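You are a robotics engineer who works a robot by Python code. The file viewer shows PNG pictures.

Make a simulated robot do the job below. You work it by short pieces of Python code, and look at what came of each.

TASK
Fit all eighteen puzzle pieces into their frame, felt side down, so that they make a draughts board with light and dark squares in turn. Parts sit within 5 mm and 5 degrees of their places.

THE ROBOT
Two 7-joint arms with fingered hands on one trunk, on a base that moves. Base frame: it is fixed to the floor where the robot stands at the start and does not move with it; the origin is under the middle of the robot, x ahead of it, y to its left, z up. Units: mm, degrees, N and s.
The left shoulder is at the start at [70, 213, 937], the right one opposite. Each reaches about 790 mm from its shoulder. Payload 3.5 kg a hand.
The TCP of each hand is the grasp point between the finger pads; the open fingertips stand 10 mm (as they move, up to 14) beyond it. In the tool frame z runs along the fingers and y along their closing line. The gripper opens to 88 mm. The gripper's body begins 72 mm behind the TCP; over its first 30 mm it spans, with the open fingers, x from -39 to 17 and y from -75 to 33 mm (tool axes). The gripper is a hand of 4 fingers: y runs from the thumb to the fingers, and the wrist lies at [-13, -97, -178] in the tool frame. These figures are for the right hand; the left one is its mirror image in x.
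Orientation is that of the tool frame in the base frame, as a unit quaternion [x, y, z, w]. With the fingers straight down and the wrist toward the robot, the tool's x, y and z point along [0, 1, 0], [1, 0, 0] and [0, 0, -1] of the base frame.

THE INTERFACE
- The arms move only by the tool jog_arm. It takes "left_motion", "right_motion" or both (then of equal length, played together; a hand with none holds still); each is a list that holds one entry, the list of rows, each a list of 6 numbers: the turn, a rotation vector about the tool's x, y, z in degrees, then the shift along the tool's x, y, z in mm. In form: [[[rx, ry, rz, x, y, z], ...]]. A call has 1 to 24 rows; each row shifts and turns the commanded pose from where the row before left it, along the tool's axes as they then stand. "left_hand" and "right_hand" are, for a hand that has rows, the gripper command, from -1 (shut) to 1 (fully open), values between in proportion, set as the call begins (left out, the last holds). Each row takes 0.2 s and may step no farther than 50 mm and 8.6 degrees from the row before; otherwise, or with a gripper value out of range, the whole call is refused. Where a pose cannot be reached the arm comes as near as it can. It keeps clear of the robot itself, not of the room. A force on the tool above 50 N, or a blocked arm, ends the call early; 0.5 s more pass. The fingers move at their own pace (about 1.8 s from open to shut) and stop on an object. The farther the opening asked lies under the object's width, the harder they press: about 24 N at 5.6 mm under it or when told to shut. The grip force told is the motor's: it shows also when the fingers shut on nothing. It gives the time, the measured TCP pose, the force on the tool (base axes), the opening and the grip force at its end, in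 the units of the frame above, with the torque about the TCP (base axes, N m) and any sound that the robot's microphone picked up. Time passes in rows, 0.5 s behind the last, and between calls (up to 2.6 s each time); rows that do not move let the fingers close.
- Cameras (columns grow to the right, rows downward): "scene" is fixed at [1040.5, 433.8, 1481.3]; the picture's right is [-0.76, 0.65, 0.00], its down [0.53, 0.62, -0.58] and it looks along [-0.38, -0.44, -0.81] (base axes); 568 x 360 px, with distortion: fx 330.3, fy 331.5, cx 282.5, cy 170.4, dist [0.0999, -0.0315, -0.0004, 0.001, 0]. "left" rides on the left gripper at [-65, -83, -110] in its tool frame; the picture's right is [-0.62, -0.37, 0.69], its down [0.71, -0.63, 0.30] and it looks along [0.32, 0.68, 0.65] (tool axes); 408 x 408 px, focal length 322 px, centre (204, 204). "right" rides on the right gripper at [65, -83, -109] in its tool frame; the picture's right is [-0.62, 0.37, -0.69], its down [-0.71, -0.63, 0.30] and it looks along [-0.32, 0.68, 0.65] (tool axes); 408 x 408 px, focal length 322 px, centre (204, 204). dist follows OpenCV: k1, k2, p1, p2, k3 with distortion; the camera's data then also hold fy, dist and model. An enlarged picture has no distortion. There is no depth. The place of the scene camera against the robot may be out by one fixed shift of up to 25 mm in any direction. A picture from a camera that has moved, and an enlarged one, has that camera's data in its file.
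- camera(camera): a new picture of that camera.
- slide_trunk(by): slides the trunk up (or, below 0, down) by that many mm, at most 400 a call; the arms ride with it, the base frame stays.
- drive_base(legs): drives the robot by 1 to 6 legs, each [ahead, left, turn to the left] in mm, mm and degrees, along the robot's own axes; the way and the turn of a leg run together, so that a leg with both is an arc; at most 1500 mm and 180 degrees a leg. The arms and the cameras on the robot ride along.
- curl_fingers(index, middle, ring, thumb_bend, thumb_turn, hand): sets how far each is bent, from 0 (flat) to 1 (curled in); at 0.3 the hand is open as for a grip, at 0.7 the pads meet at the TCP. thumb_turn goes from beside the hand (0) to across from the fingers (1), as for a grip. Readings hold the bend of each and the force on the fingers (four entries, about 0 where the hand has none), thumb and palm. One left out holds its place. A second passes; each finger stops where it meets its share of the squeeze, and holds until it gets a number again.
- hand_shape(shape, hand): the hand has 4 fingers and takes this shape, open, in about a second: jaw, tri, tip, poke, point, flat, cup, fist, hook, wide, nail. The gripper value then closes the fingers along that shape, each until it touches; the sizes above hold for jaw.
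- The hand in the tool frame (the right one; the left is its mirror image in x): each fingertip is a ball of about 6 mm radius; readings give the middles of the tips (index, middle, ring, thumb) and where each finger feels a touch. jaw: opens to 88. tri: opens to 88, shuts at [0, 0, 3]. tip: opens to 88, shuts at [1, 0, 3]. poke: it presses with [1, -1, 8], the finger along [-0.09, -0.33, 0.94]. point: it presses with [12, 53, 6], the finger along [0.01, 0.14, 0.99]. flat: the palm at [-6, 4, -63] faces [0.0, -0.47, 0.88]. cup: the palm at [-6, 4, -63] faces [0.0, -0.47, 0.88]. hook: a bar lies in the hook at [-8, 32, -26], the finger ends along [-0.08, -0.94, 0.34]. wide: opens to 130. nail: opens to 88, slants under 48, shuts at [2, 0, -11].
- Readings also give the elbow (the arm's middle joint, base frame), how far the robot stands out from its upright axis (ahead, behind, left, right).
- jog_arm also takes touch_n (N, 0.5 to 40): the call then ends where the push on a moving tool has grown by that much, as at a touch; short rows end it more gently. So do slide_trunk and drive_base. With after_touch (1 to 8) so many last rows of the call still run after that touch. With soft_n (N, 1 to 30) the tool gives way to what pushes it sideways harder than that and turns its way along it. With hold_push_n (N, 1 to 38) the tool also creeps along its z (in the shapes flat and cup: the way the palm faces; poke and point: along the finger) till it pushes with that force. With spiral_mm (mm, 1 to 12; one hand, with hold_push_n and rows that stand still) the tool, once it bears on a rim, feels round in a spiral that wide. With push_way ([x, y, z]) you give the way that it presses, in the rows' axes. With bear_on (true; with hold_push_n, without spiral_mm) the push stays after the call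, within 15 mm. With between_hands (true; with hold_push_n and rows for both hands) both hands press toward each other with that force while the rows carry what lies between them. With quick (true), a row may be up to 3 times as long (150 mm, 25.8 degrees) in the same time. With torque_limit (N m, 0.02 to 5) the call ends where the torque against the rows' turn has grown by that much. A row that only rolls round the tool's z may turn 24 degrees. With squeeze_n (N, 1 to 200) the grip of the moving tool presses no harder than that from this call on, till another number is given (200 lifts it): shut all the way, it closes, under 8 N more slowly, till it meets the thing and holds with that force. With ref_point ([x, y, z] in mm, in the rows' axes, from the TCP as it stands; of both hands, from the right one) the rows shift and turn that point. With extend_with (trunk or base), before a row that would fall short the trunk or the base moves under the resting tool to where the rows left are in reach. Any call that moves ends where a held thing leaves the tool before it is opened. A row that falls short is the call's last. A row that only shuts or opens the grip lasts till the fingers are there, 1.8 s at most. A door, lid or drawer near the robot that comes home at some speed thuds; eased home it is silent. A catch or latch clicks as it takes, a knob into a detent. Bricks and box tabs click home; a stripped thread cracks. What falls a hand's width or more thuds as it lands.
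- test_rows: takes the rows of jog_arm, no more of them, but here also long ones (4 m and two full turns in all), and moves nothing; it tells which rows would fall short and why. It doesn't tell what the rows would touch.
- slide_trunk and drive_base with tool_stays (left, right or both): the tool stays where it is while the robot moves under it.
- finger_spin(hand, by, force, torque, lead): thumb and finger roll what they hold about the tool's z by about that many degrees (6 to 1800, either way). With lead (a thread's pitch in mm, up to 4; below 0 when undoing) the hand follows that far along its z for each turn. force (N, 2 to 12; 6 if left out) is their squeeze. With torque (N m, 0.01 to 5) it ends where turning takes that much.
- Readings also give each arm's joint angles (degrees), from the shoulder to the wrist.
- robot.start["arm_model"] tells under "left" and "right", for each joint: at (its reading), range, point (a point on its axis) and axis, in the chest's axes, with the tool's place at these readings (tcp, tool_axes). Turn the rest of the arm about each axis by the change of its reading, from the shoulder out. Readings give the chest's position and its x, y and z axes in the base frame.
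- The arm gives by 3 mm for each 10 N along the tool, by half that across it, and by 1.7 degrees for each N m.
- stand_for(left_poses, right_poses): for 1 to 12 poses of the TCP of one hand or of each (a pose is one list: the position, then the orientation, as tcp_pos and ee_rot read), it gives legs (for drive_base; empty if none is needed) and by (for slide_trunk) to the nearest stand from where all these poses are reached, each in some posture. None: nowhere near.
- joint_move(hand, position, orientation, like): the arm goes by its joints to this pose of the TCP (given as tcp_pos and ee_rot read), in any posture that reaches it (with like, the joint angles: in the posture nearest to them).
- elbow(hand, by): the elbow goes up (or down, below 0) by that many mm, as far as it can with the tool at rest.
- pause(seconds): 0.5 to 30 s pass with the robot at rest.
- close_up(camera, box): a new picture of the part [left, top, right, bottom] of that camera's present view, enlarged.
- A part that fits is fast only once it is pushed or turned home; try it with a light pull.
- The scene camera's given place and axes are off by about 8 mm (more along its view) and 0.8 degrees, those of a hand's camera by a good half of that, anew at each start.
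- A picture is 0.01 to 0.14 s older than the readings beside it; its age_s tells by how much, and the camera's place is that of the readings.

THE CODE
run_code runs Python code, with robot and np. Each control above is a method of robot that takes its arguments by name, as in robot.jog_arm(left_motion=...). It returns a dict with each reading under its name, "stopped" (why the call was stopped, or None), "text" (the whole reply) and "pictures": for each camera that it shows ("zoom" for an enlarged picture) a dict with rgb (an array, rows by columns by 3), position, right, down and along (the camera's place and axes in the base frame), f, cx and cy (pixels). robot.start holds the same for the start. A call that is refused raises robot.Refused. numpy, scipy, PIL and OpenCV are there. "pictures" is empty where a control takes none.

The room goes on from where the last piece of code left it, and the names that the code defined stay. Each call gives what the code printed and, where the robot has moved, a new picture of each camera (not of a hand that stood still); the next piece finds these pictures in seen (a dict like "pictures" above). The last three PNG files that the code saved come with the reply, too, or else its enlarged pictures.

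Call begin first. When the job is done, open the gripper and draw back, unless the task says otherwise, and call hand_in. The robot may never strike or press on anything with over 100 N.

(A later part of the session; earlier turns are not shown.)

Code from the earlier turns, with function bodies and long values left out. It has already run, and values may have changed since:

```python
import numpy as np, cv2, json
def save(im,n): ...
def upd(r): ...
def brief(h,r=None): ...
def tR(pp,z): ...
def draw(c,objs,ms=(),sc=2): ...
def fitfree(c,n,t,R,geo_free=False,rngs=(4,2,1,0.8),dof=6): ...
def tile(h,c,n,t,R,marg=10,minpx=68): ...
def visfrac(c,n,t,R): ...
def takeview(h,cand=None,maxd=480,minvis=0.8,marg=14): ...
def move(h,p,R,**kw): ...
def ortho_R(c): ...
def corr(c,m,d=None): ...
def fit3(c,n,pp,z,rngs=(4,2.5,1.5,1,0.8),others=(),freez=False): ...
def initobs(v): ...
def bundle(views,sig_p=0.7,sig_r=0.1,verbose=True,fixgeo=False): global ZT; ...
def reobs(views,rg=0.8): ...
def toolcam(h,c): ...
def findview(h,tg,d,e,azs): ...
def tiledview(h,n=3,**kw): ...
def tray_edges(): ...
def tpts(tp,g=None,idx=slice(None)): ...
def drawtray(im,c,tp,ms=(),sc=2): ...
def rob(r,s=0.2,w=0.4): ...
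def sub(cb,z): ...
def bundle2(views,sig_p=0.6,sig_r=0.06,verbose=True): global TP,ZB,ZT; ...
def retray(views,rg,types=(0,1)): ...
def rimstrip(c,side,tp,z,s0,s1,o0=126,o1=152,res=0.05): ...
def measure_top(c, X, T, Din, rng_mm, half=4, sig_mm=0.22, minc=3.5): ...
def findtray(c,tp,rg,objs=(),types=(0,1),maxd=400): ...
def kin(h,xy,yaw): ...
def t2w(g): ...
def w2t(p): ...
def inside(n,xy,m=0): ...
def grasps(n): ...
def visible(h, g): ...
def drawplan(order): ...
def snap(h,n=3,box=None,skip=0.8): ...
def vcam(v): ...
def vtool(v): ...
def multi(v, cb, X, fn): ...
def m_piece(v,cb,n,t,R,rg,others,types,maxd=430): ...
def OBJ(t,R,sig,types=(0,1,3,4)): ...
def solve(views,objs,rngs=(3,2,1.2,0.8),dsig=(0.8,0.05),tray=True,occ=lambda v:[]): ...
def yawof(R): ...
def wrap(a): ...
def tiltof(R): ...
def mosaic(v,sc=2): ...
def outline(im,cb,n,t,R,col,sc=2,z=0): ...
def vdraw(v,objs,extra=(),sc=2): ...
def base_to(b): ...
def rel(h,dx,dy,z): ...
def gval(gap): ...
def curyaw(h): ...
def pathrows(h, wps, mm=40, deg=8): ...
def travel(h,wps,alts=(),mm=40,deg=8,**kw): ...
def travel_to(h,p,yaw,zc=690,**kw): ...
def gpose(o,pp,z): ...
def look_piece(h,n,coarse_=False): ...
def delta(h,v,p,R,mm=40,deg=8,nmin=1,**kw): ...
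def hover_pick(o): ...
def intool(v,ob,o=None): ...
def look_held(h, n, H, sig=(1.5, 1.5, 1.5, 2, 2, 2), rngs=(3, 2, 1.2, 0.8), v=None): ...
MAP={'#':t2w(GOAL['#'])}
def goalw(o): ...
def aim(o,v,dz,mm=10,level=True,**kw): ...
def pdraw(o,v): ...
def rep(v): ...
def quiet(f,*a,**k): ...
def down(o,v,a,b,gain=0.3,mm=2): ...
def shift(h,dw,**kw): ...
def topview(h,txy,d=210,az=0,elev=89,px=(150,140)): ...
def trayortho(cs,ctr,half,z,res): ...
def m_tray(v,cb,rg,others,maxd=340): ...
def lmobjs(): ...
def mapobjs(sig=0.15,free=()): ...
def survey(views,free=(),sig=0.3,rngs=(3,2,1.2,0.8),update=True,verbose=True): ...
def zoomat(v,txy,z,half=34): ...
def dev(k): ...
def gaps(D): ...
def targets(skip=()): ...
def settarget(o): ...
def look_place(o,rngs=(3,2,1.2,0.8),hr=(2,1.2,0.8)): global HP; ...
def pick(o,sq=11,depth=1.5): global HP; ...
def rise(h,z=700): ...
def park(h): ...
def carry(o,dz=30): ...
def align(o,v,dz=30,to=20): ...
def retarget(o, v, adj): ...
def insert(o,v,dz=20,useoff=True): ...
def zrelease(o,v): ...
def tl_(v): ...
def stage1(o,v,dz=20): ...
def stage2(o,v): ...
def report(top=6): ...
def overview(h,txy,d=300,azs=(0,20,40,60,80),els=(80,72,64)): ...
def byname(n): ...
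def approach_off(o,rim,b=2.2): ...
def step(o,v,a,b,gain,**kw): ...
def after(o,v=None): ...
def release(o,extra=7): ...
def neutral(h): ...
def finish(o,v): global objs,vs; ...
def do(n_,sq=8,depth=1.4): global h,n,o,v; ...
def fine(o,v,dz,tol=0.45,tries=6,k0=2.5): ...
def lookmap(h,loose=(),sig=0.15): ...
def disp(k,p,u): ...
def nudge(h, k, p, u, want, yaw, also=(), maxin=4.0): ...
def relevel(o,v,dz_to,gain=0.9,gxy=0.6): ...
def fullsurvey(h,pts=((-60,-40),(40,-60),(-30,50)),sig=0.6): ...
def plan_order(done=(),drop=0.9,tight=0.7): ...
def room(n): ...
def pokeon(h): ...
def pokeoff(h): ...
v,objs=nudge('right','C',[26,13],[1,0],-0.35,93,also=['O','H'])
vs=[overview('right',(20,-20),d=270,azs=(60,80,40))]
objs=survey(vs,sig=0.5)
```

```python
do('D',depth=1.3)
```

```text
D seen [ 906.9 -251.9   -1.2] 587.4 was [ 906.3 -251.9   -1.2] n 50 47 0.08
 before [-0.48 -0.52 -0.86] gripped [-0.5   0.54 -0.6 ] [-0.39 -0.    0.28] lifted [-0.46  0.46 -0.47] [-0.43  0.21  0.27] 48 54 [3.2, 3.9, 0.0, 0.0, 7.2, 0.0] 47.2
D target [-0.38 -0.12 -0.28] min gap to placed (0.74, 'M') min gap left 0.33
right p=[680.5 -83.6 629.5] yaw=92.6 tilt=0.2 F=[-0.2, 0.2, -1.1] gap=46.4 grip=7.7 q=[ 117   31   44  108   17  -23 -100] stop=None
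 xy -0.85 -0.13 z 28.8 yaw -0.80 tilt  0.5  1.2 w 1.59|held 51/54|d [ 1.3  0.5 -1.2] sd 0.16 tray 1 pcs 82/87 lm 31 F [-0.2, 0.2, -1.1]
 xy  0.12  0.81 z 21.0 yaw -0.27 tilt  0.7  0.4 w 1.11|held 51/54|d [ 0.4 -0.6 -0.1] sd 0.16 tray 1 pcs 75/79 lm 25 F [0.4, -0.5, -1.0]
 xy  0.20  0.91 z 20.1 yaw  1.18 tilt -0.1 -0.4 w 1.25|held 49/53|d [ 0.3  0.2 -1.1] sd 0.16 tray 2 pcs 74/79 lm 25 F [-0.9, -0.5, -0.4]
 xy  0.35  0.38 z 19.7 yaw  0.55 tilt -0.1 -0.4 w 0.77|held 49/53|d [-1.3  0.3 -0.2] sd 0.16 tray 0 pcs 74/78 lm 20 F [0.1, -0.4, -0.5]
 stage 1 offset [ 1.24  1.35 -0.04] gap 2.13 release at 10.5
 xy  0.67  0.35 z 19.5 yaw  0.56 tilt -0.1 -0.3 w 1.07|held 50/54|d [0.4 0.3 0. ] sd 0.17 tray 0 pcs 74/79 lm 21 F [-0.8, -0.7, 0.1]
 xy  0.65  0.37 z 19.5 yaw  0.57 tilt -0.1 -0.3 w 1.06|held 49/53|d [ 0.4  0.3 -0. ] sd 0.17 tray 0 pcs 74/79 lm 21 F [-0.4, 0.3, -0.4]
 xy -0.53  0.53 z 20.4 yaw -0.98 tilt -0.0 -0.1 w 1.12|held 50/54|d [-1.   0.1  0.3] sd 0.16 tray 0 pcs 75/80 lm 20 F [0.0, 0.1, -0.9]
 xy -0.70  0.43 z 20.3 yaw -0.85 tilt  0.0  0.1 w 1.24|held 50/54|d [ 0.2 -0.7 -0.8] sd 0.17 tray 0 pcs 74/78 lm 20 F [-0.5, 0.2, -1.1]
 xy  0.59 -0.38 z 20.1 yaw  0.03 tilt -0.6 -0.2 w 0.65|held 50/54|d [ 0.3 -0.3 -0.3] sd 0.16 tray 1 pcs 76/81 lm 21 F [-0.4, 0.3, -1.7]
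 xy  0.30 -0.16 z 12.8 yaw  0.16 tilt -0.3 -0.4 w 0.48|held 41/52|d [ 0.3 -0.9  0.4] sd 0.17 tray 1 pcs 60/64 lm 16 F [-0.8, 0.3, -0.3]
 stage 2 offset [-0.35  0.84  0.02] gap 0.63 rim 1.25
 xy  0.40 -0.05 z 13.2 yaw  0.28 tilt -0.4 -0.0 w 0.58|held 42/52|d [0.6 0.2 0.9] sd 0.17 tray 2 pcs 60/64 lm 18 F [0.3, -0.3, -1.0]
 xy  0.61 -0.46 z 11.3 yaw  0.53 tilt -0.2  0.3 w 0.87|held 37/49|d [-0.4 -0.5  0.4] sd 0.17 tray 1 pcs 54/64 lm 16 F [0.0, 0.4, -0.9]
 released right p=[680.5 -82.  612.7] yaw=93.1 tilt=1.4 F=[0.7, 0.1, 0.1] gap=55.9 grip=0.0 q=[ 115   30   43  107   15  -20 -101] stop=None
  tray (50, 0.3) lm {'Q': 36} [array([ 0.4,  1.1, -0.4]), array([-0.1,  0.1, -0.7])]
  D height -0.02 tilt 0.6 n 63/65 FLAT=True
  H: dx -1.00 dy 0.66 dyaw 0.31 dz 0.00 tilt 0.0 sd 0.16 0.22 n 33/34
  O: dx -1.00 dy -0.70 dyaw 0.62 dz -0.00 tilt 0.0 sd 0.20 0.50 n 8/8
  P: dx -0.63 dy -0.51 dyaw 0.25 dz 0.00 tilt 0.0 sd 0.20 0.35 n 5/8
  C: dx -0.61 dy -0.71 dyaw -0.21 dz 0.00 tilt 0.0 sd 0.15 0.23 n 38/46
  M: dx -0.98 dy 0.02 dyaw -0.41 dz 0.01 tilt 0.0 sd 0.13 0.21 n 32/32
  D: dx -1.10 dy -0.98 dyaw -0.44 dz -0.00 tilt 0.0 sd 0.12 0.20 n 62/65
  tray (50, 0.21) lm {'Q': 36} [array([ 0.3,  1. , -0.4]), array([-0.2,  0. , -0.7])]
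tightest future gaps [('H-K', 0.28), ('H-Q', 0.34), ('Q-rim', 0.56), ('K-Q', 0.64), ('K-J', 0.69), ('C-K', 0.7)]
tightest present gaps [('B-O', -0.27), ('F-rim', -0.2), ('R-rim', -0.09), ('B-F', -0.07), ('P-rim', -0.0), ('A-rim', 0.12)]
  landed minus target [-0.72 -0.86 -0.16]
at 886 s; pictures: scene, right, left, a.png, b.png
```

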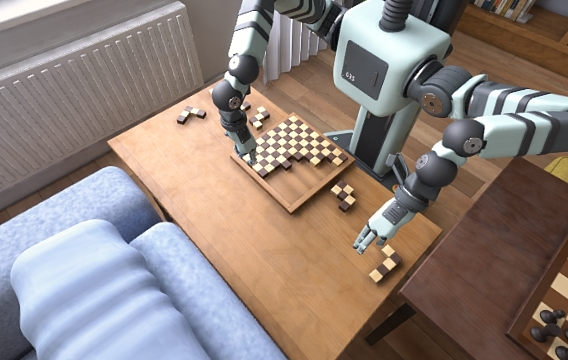

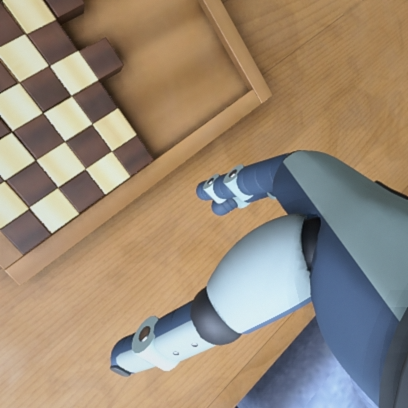

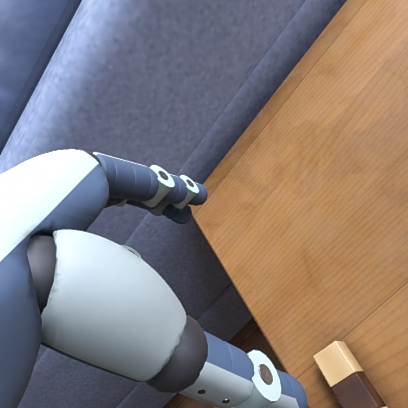

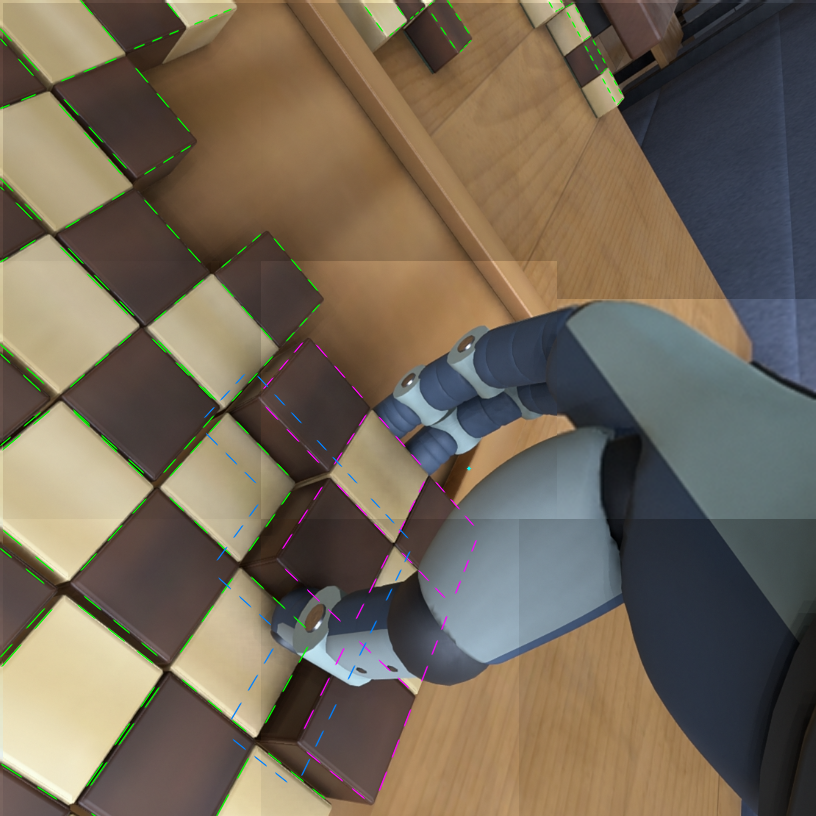

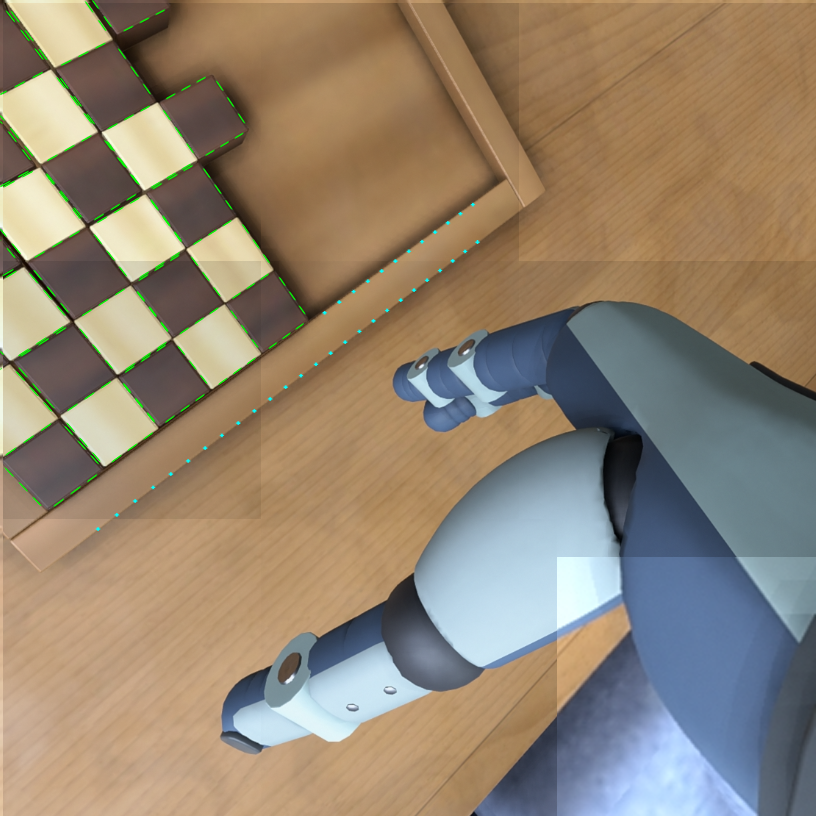

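```python
neutral('right');base_to([100,40]);travel_to('right',np.r_[t2w(np.array([-39,91,0]))[:2],680],112,zc=700);pokeon('right')
v,objs=nudge('right','H',[-39,78],[0,-1],0.25,112,also=['L','E']);save(vdraw(v,{k:objs[k] for k in MAP}),'a.png')
pokeoff('right');vs=[overview('right',(-20,30),d=280,azs=(80,60,40))];objs=survey(vs,sig=0.5);report();room('K');room('Q')
```

```text
nudge H: at -0.65, want 0.25, n 16
   adv 3.0 at -0.74 dev [-0.84  0.72  0.25] n 16 F 0.6
   adv 4.0 at -0.57 dev [-0.67  0.55  0.26] n 17 F 0.0
   adv 4.8 at -0.77 dev [-0.78  0.75  0.27] n 18 F 0.5
   adv 5.8 at -0.83 dev [-0.71  0.81  0.25] n 17 F 0.3
   adv 6.9 at -0.69 dev [-0.69  0.66  0.32] n 17 F -1.0
   adv 7.8 at -0.73 dev [-0.69  0.71  0.34] n 16 F -1.1
   adv 8.8 at -0.53 dev [-0.87  0.49  0.57] n 18 F -0.3
   adv 9.6 at 0.01 dev [-0.89 -0.04  0.35] n 16 F 0.1
   after [-0.88 -0.13  0.05]
  R: dx -0.81 dy -0.22 dyaw 0.14 dz -0.00 tilt 0.0 sd 0.17 0.16 n 33/33
  E: dx -0.38 dy 0.17 dyaw 0.02 dz 0.00 tilt 0.0 sd 0.22 0.20 n 10/10
  H: dx -0.81 dy -0.17 dyaw 0.25 dz 0.00 tilt 0.0 sd 0.16 0.15 n 31/34
  B: dx -0.01 dy -0.02 dyaw -0.07 dz 0.00 tilt 0.0 sd 0.50 0.37 n 1/1
  F: dx -0.80 dy -0.66 dyaw -0.36 dz -0.00 tilt 0.0 sd 0.20 0.18 n 15/15
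  O: dx -0.92 dy -0.58 dyaw 0.58 dz -0.00 tilt 0.0 sd 0.18 0.19 n 14/14
  P: dx -0.63 dy -0.29 dyaw 0.40 dz 0.00 tilt 0.0 sd 0.22 0.19 n 15/15
  C: dx -0.53 dy -0.34 dyaw -0.35 dz 0.00 tilt 0.0 sd 0.16 0.16 n 26/29
  M: dx -1.06 dy 0.05 dyaw -0.41 dz 0.00 tilt 0.0 sd 0.21 0.20 n 10/10
  D: dx -1.06 dy -0.77 dyaw -0.58 dz 0.00 tilt 0.0 sd 0.20 0.17 n 22/25
  tray (19, 0.22) lm {'Q': 33} [array([ 1.3, -0.4,  0.5])]
tightest future gaps [('H-K', 0.72), ('C-K', 0.78), ('H-Q', 0.84), ('D-K', 0.86), ('R-Q', 0.86), ('Q-rim', 0.89)]
tightest present gaps [('L-H', -0.25), ('R-rim', -0.21), ('B-O', -0.1), ('F-rim', -0.09), ('B-F', -0.03), ('#-R', -0.02)]
K best offset [-0.23  1.09 -0.23] min 0.9 {('C', -1, 0): 1.05, ('C', 0, -1): 2.55, ('D', 0, -1): 2.3, ('H', -1, 0): 1.37, ('H', 0, -1): 2.2, ('C', 1, 0): 0.9}
Q best offset [ 0.63  1.05 -0.03] min 2.15 {('H', -1, 0): 2.56, ('H', 0, -1): 2.15, ('rim', 0, 1): -0.42, ('R', 0, -1): 2.17, ('R', -1, 0): 2.42}
at 910 s; pictures: scene, right, left, a.png
```

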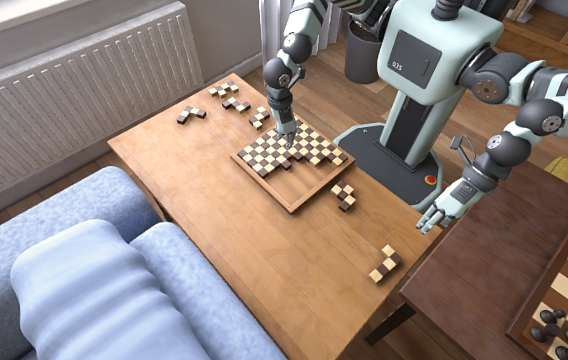

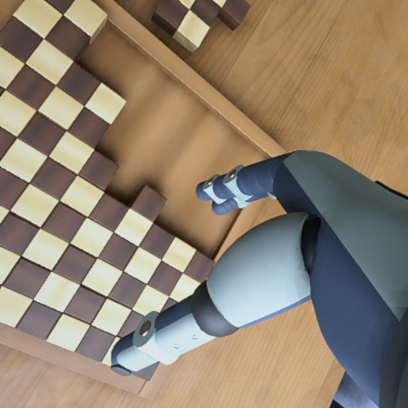

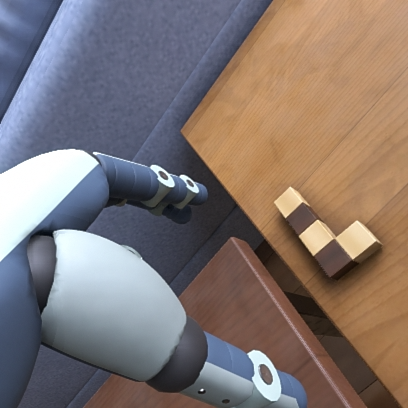

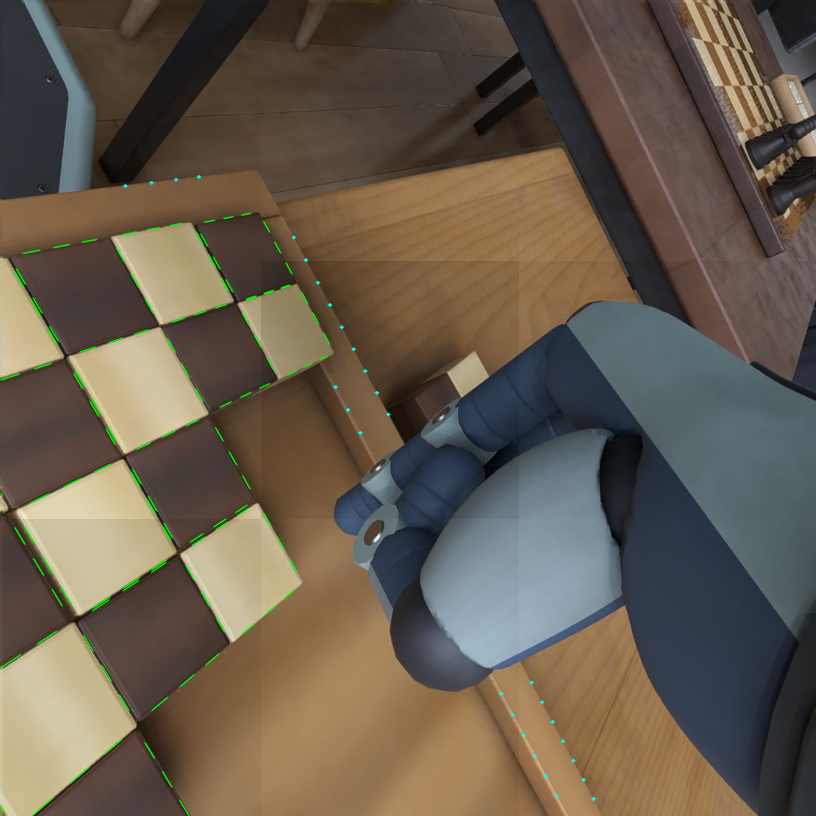

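```python
o=byname('K');h,n=o['h'],o['n'];neutral(h);pick(o,sq=8,depth=1.3);print(brief(h));v=carry(o);v=align(o,v);save(pdraw(o,v),'b.png')
```

```text
K seen [ 567.1 -486.9   -6.7] 588.6 was [ 569.2 -481.9   -6.9] n 56 56 0.06
 before [-0.29  0.17 -1.06] gripped [-0.06 -1.12 -1.24] [0.04 0.26 1.74] lifted [-0.06 -1.14 -1.04] [0.79 1.13 0.31] 62 65 [3.1, 4.4, 0.0, 0.0, 7.7, 0.0] 20.9
right p=[ 561.8 -495.1  603.7] yaw=-96.9 tilt=0.1 F=[0.0, 0.1, -0.5] gap=20.9 grip=7.4 q=[124  35  11  92  62  -3  50] stop=None
K target [-0.5  -0.37 -0.18] min gap to placed (0.72, 'H') min gap left 0.72
right p=[621.8 -18.  628.3] yaw=93.2 tilt=0.2 F=[-0.6, -1.1, -0.7] gap=20.3 grip=7.7 q=[122  24  32 106   2 -25 -94] stop=None
 xy  2.96  0.81 z 29.5 yaw -0.07 tilt -0.0 -0.3 w 3.03|held 57/62|d [ 0.8 -0.6  0.2] sd 0.16 tray 22 pcs 60/70 lm 59 F [-0.6, -1.1, -0.7]
 xy -1.56  0.09 z 21.4 yaw -0.14 tilt -0.1 -0.3 w 1.54|held 59/62|d [ 1.4  0.2 -0.1] sd 0.16 tray 24 pcs 62/66 lm 62 F [0.4, 0.0, 0.0]
 xy -0.78  0.58 z 19.6 yaw -0.20 tilt -0.2 -0.4 w 0.76|held 60/62|d [ 1.  -0.6 -0.2] sd 0.16 tray 5 pcs 57/62 lm 62 F [-0.4, 0.6, -0.4]
at 935 s; pictures: scene, right, left, a.png, b.png
```

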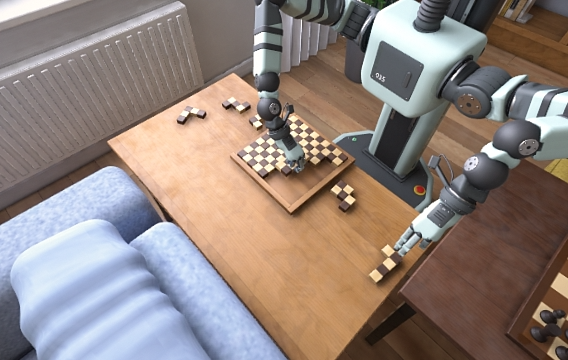

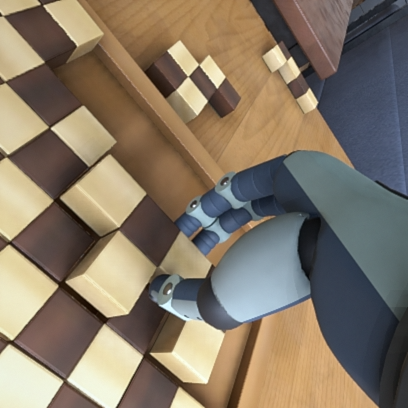

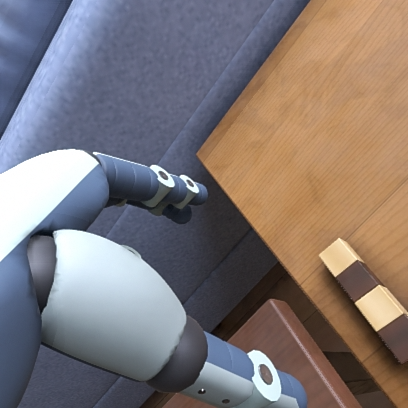

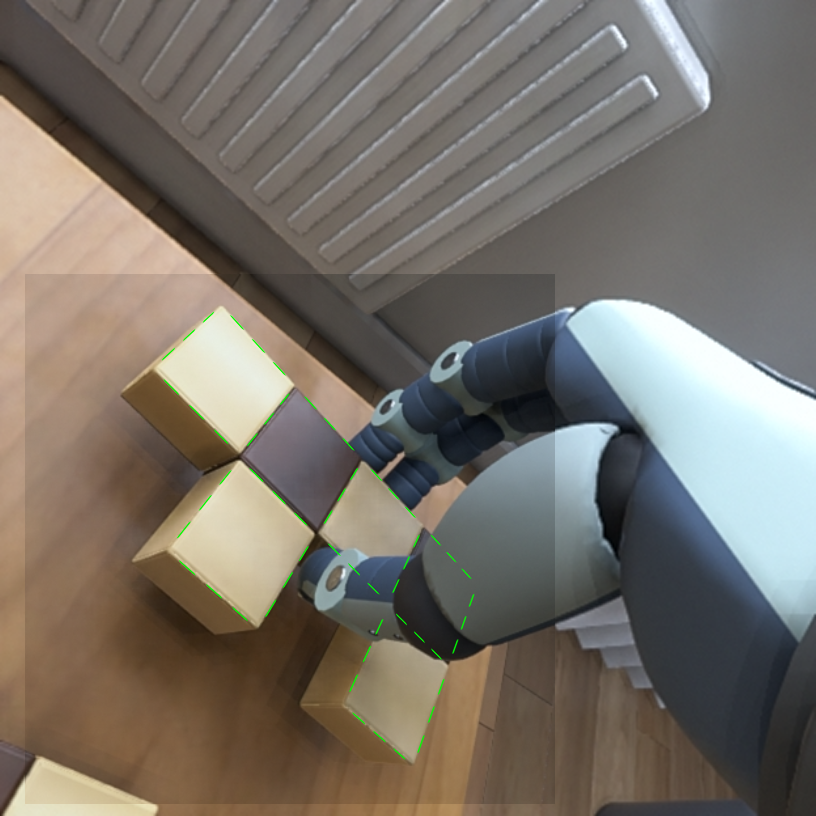

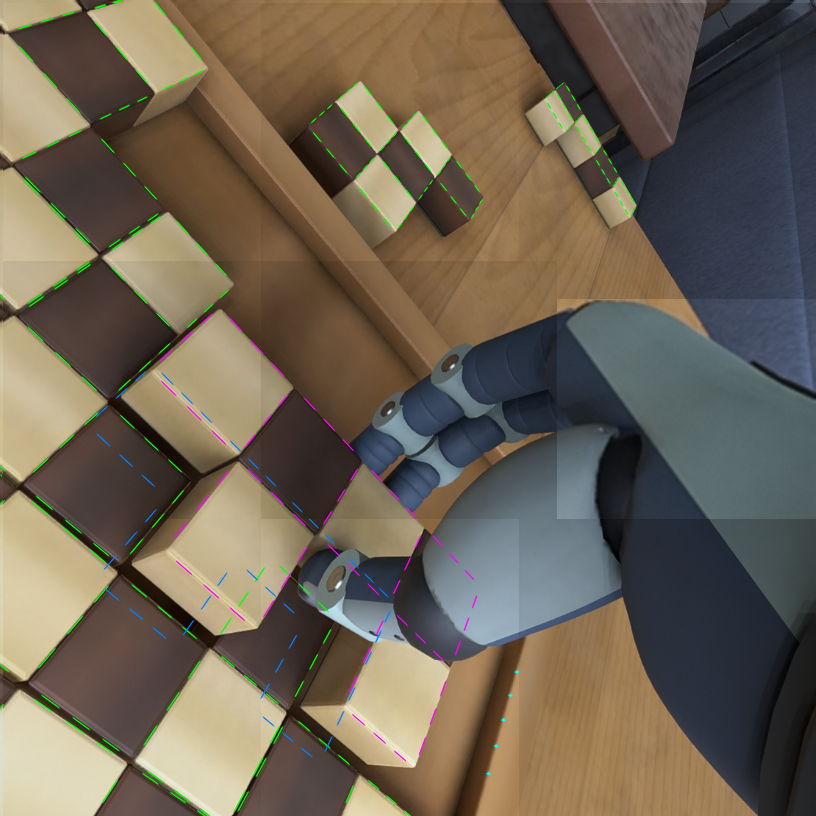

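```python
step(o,v,20,20,0.4);v=look_place(o);v=finish(o,v)
```

```text
xy -0.81  0.77 z 19.7 yaw -0.19 tilt -0.2 -0.4 w 0.87|held 59/62|d [ 1.  -0.5 -0.1] sd 0.16 tray 5 pcs 56/62 lm 61 F [0.1, 0.4, 0.1]
 stage 1 offset [ 0.29  1.37 -0.12] gap 0.92 release at 11.2
 xy -0.91  0.60 z 20.3 yaw  0.06 tilt -0.2 -0.3 w 0.85|held 60/62|d [ 1.3 -0.  -0.1] sd 0.16 tray 22 pcs 57/62 lm 61 F [0.2, -0.7, -0.3]
 xy -0.86  0.58 z 20.2 yaw  0.06 tilt -0.2 -0.3 w 0.80|held 59/62|d [ 1.2  0.  -0.1] sd 0.16 tray 22 pcs 54/63 lm 61 F [0.8, -1.1, -0.8]
 xy -0.78  0.51 z 20.5 yaw  0.07 tilt -0.2 -0.3 w 0.73|held 59/62|d [ 1.2 -0.  -0.2] sd 0.16 tray 23 pcs 57/63 lm 61 F [-0.1, -0.2, -0.8]
 xy  0.54  0.37 z 20.7 yaw -0.06 tilt -0.1 -0.4 w 0.64|held 59/62|d [ 0.7 -0.1 -0.1] sd 0.15 tray 22 pcs 66/74 lm 61 F [0.3, -0.1, -0.4]
 xy  0.11 -0.51 z 20.0 yaw -0.03 tilt -0.2 -0.3 w 0.58|held 59/62|d [ 0.  -0.6 -0.3] sd 0.15 tray 11 pcs 67/72 lm 60 F [-0.6, -1.0, -0.6]
 xy -0.65  0.68 z 11.8 yaw -0.08 tilt -0.3 -0.2 w 0.68|held 57/61|d [-0.1  0.1 -0.4] sd 0.17 tray 6 pcs 42/46 lm 60 F [-0.1, -0.1, 0.2]
 xy -0.67  0.45 z 11.1 yaw -0.03 tilt -0.3 -0.2 w 0.64|held 54/60|d [0.4 0.1 0.7] sd 0.17 tray 6 pcs 44/46 lm 59 F [0.3, 0.2, -1.0]
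 xy  0.10 -0.15 z 11.6 yaw -0.18 tilt -0.2 -0.4 w 0.29|held 55/60|d [ 0.1  0.  -0. ] sd 0.16 tray 5 pcs 49/49 lm 60 F [0.2, -0.9, -0.5]
 released right p=[618.5 -19.4 611.2] yaw=93.0 tilt=0.0 F=[0.1, -0.7, 0.3] gap=31.5 grip=0.1 q=[120  23  31 106   1 -23 -95] stop=None
  tray (108, 0.15) lm {'Q': 100} [array([-0.3,  0.1, -0.3]), array([0.6, 0.1, 0.1])]
  K height 0.10 tilt 0.5 n 60/60 FLAT=True
  #: dx 0.10 dy -0.18 dyaw 0.00 dz 0.00 tilt 0.0 sd 0.15 0.15 n 1/1
  R: dx -0.78 dy -0.17 dyaw 0.08 dz -0.00 tilt 0.0 sd 0.16 0.16 n 26/28
  E: dx -0.18 dy 0.17 dyaw -0.02 dz -0.00 tilt 0.0 sd 0.23 0.50 n 3/3
  H: dx -0.82 dy -0.12 dyaw 0.18 dz 0.01 tilt 0.0 sd 0.15 0.13 n 34/35
  O: dx -0.97 dy -0.58 dyaw 0.54 dz -0.00 tilt 0.0 sd 0.22 0.50 n 5/5
  P: dx -0.56 dy -0.26 dyaw 0.44 dz 0.00 tilt 0.0 sd 0.18 0.34 n 7/7
  C: dx -0.38 dy -0.53 dyaw -0.44 dz 0.00 tilt 0.0 sd 0.14 0.28 n 18/18
  M: dx -0.97 dy -0.07 dyaw -0.31 dz 0.00 tilt 0.0 sd 0.15 0.18 n 18/18
  D: dx -1.06 dy -0.88 dyaw -0.47 dz 0.00 tilt 0.0 sd 0.13 0.15 n 33/37
  K: dx -0.24 dy 0.17 dyaw -1.70 dz 0.00 tilt 0.0 sd 0.12 0.12 n 58/60
  tray (108, 0.15) lm {'Q': 100} [array([-0.3,  0. , -0.3]), array([0.7, 0.1, 0.1])]
tightest future gaps [('K-Q', -0.24), ('Q-rim', 0.13), ('K-J', 0.15), ('Q-J', 0.32), ('J-rim', 0.42), ('K-I', 0.43)]
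tightest present gaps [('L-H', -0.19), ('R-rim', -0.16), ('B-O', -0.1), ('F-rim', -0.09), ('B-F', -0.03), ('P-rim', 0.03)]
  landed minus target [ 0.26  0.53 -1.52]
at 947 s; pictures: scene, right, a.png, b.png
```

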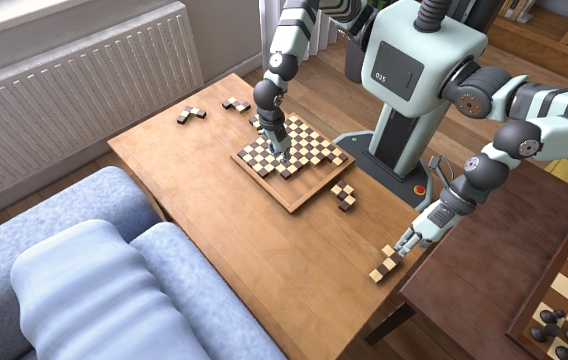

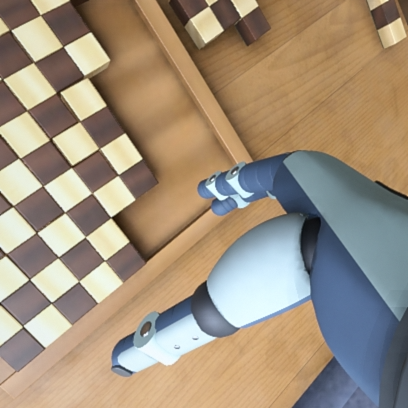

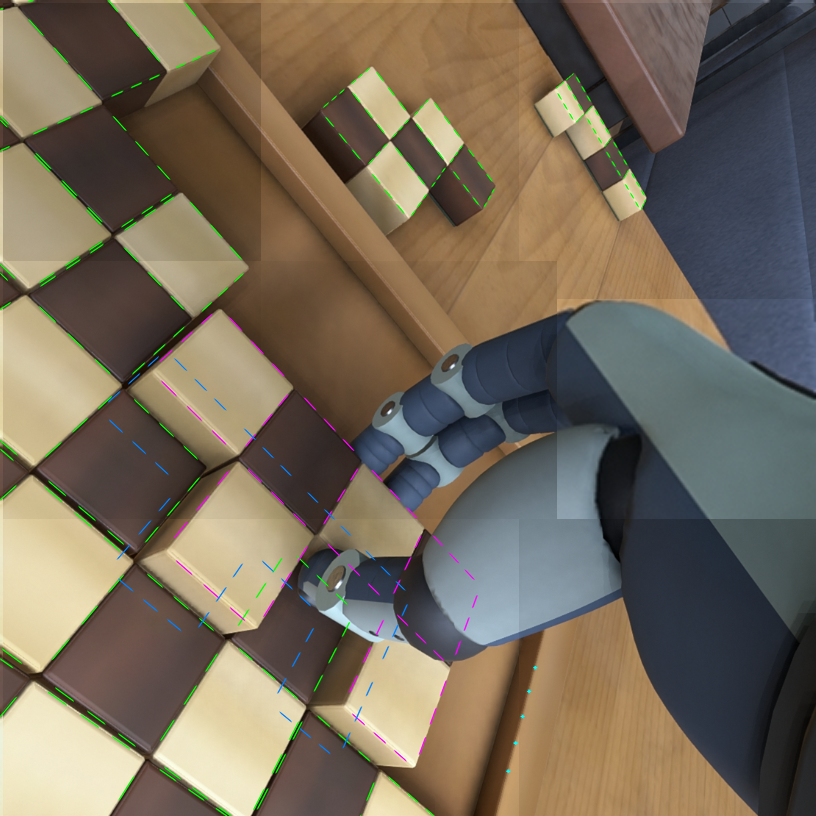

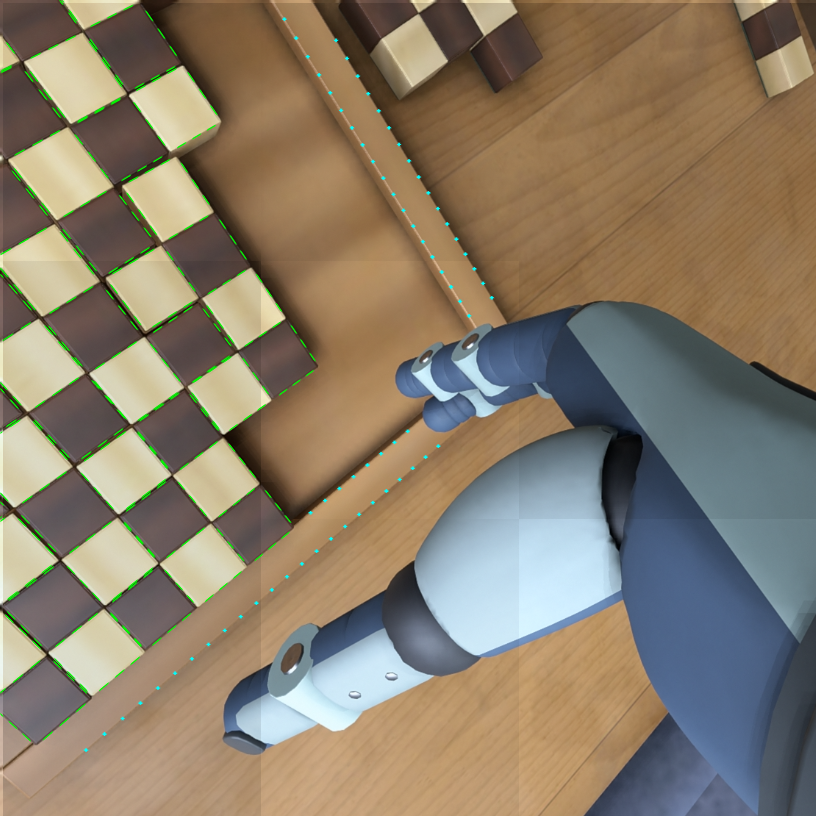

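```python
neutral('right');base_to([140,40]);travel_to('right',np.r_[t2w(np.array([-8,65,0]))[:2],680],112,zc=700);pokeon('right')
v,objs=nudge('right','K',[-8,52],[0,-1],0.45,112,also=['H','C'],maxin=6);save(vdraw(v,{k:objs[k] for k in MAP}),'a.png')
pokeoff('right');vs=[overview('right',(10,40),d=280,azs=(80,60,40))];objs=survey(vs,sig=0.5);report();room('Q')
```

```text
nudge K: at -1.16, want 0.45, n 20
   adv 3.0 at -0.96 dev [ 0.   -0.06 -1.53] n 14 F 0.5
   adv 4.2 at -0.89 dev [-0.19 -0.16 -1.58] n 13 F -0.0
   adv 5.4 at -1.24 dev [ 0.04  0.29 -1.41] n 13 F 0.1
   adv 6.6 at -1.10 dev [ 0.07  0.12 -1.46] n 11 F -0.2
   adv 7.8 at -0.95 dev [-0.04  0.1  -1.27] n 12 F 0.7
   adv 9.0 at -0.79 dev [-0.05  0.04 -1.13] n 10 F -0.8
   adv 10.2 at 0.78 dev [-0.09 -1.01 -0.34] n 13 F -1.2
   after [-0.01 -0.91 -0.35]
  R: dx -0.79 dy -0.36 dyaw 0.10 dz -0.00 tilt 0.0 sd 0.17 0.17 n 20/20
  E: dx -0.23 dy 0.17 dyaw -0.03 dz -0.00 tilt 0.0 sd 0.25 0.50 n 2/2
  H: dx -0.84 dy -0.24 dyaw 0.35 dz 0.00 tilt 0.0 sd 0.16 0.15 n 22/22
  F: dx -0.85 dy -0.74 dyaw -0.28 dz -0.00 tilt 0.0 sd 0.20 0.21 n 8/9
  O: dx -0.88 dy -0.64 dyaw 0.58 dz -0.00 tilt 0.0 sd 0.22 0.20 n 9/9
  P: dx -0.62 dy -0.22 dyaw 0.36 dz 0.00 tilt 0.0 sd 0.18 0.18 n 24/24
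  C: dx -0.39 dy -0.55 dyaw -0.58 dz -0.00 tilt 0.0 sd 0.16 0.20 n 13/13
  M: dx -0.99 dy -0.12 dyaw -0.28 dz 0.00 tilt 0.0 sd 0.17 0.18 n 14/14
  D: dx -1.13 dy -0.92 dyaw -0.48 dz 0.00 tilt 0.0 sd 0.16 0.15 n 29/32
  K: dx -0.12 dy -0.81 dyaw -0.38 dz 0.00 tilt 0.0 sd 0.14 0.13 n 29/34
  tray (49, 0.2) lm {'Q': 24} [array([ 0.6, -0.5, -0.1])]
tightest future gaps [('K-I', 0.68), ('H-Q', 0.76), ('I-rim', 0.92), ('Q-rim', 0.92), ('D-I', 0.94), ('I-G', 0.96)]
tightest present gaps [('L-H', -0.34), ('R-rim', -0.18), ('B-O', -0.1), ('F-rim', -0.09), ('O-C', -0.08), ('B-F', -0.03)]
Q best offset [ 0.63  1.03 -0.01] min 2.17 {('H', -1, 0): 2.65, ('H', 0, -1): 2.17, ('K', 0, -1): 2.48, ('rim', 0, 1): -0.39, ('R', 0, -1): 2.32, ('R', -1, 0): 2.41}
at 967 s; pictures: scene, right, left, a.png
```

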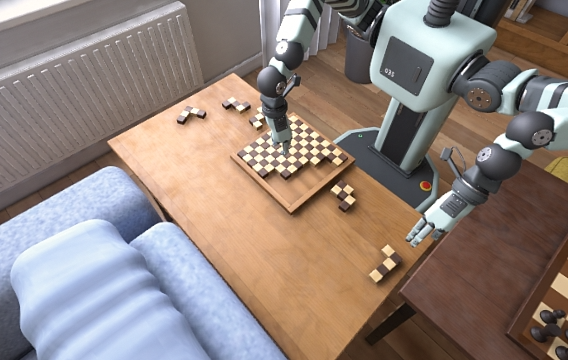

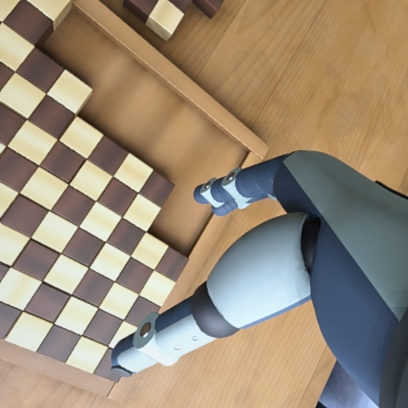

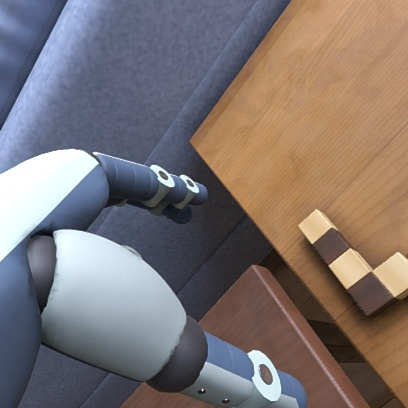

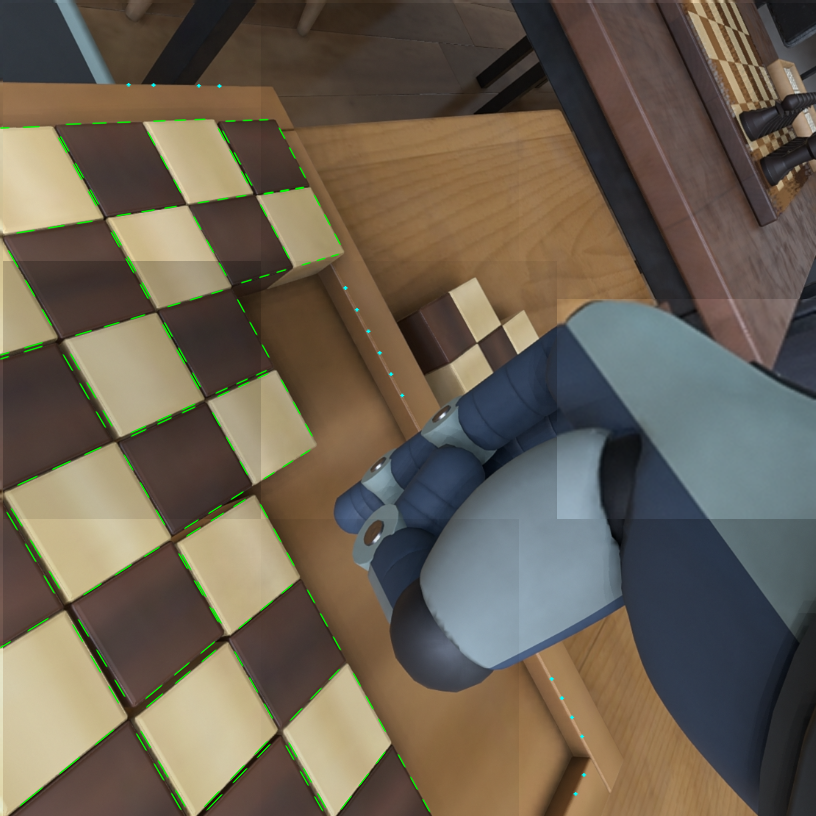

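```python
def stage2(o,v):
    dz=o['dz'];zr=zrelease(o,v);off,mg,rg=approach_off(o,True)
    if rg<9:
        print(' stage 2 offset',np.round(off,2),'gap',round(mg,2),'rim',round(rg,2))
        if np.abs(o['tgt']+off-o['adj']).max()>0.15: v=retarget(o,v,o['tgt']+off)
        if zr<8: v=fine(o,v,dz,tol=max(0.35,min(1.0,rg-0.5)),tries=6,k0=2.5)
    for z in ([5.5,zr] if rg<9 and zr<4.5 else [zr]):
        if z>dz-0.5: continue
        v=down(o,v,dz,z,gain=0.25);dz=o['dz']=z
        if v['bad']: return v,False
    if not(zr>8 and rg<9) and np.abs(o['adj']-o['tgt']).max()>0.1: v=retarget(o,v,o['tgt'].copy())
    return fine(o,v,dz),True
do('Q',depth=1.3)
```

```text
Q seen [557.2 146.4   5.8] 588.0 was [556.8 146.9   5.8] n 62 62 0.06
 before [ 0.36  0.87 -1.19] gripped [ 0.67 -1.05 -1.3 ] [-0.16 -0.05  0.66] lifted [ 0.71 -1.09 -1.3 ] [-0.04 -0.13  1.42] 48 48 [4.2, 3.4, 0.0, 0.0, 7.6, 0.1] 46.1
Q target [-0.73 -0.36 -0.13] min gap to placed (0.76, 'H') min gap left 0.68
left p=[538.6  37.6 628.9] yaw=-86.0 tilt=0.3 F=[0.3, -0.2, -0.3] gap=45.3 grip=7.8 q=[120  28  36 105   8 -22 -93] stop=None
 xy  0.07 -0.30 z 29.9 yaw -0.78 tilt  0.3 -1.1 w 0.60|held 47/49|d [ 1.2 -0.5  0.3] sd 0.15 tray 37 pcs 137/155 lm 36 F [0.3, -0.2, -0.3]
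 xy -0.52  0.33 z 21.4 yaw  0.89 tilt  0.6  0.7 w 1.00|held 47/50|d [ 0.5 -0.6 -0.4] sd 0.15 tray 31 pcs 127/149 lm 43 F [-0.4, 0.6, -0.8]
 xy -0.02  0.74 z 20.3 yaw  0.71 tilt -0.1  0.4 w 1.03|held 46/50|d [ 0.4  0.2 -0.3] sd 0.15 tray 32 pcs 129/149 lm 41 F [0.0, 0.1, -0.2]
 xy -0.53  0.29 z 20.7 yaw  0.16 tilt -0.0  0.4 w 0.67|held 46/50|d [ 0.1  0.6 -0.6] sd 0.15 tray 33 pcs 125/148 lm 41 F [-0.1, 0.2, -0.3]
 stage 1 offset [1.15 1.3  0.01] gap 2.06 release at 12.2
 xy -0.43  0.92 z 20.6 yaw  0.19 tilt -0.0  0.4 w 1.01|held 45/49|d [-0.3 -0.1 -0.5] sd 0.15 tray 33 pcs 137/154 lm 38 F [0.3, 0.7, -1.2]
 xy  0.50  0.42 z 19.5 yaw  0.09 tilt -0.2  0.4 w 0.47|held 47/50|d [-0.2 -0.1 -0.8] sd 0.15 tray 33 pcs 131/155 lm 38 F [0.3, 0.8, -0.4]
 xy -0.16 -0.36 z 11.9 yaw  0.10 tilt -0.1  0.6 w 0.44|held 46/50|d [ 0.  -0.6 -1.1] sd 0.15 tray 27 pcs 126/149 lm 40 F [0.6, -1.2, 0.3]
 stage 2 offset [ 0.65 -0.24  0.24] gap 0.57 rim 1.22
 xy  0.02  0.13 z 12.7 yaw  0.10 tilt -0.0  0.5 w 0.17|held 46/51|d [-0.1 -0.2  0.2] sd 0.14 tray 27 pcs 129/151 lm 39 F [0.0, 1.3, -0.4]
 released left p=[538.7  37.5 610.3] yaw=-86.1 tilt=0.7 F=[0.4, -1.4, -0.3] gap=59.1 grip=0.0 q=[117  28  35 103   6 -22 -94] stop=None
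  tray (87, 0.36) lm {'I': 30} [array([ 1. , -1.3, -0.9]), array([ 0.2,  0.3, -0.2])]
  Q height -0.19 tilt 0.6 n 72/72 FLAT=True
  R: dx -0.85 dy -0.25 dyaw -0.19 dz -0.00 tilt 0.0 sd 0.13 0.12 n 44/48
  E: dx -0.37 dy 0.22 dyaw 0.11 dz -0.00 tilt 0.0 sd 0.17 0.17 n 24/27
  H: dx -0.78 dy -0.46 dyaw 0.49 dz 0.00 tilt 0.0 sd 0.16 0.14 n 23/28
  L: dx -0.18 dy -0.14 dyaw 0.32 dz 0.01 tilt 0.0 sd 0.14 0.23 n 21/24
  A: dx 0.00 dy 0.73 dyaw -0.25 dz -0.00 tilt 0.0 sd 0.14 0.23 n 17/24
  B: dx -0.16 dy -0.36 dyaw -0.05 dz 0.01 tilt 0.0 sd 0.16 0.24 n 20/24
  F: dx -0.68 dy -0.74 dyaw -0.28 dz 0.00 tilt 0.0 sd 0.17 0.20 n 21/22
  O: dx -0.85 dy -0.72 dyaw 0.73 dz 0.00 tilt 0.0 sd 0.14 0.19 n 22/22
  P: dx -0.48 dy -0.31 dyaw 0.34 dz 0.00 tilt 0.0 sd 0.19 0.20 n 27/28
  C: dx -0.44 dy -0.53 dyaw -0.54 dz -0.00 tilt 0.0 sd 0.15 0.15 n 22/24
  M: dx -0.97 dy 0.00 dyaw -0.26 dz 0.00 tilt 0.0 sd 0.17 0.18 n 29/30
  D: dx -1.01 dy -0.77 dyaw -0.55 dz -0.00 tilt 0.0 sd 0.18 0.19 n 13/13
  K: dx -0.38 dy -0.95 dyaw -0.17 dz -0.00 tilt 0.0 sd 0.15 0.15 n 29/31
  Q: dx -0.31 dy -1.12 dyaw 0.04 dz -0.01 tilt 0.0 sd 0.13 0.10 n 71/72
  tray (87, 0.39) lm {'I': 30} [array([ 1. , -1.3, -0.8]), array([ 0.1,  0.3, -0.1])]
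tightest future gaps [('D-I', 0.86), ('Q-J', 0.96), ('J-I', 0.97), ('K-I', 0.97), ('J-N', 0.98), ('N-rim', 0.98)]
tightest present gaps [('R-rim', -0.3), ('F-rim', -0.15), ('O-C', -0.05), ('P-rim', 0.06), ('B-O', 0.11), ('#-R', 0.13)]
  landed minus target [ 0.43 -0.77  0.17]
at 998 s; pictures: scene, right, left, a.png, b.png
```

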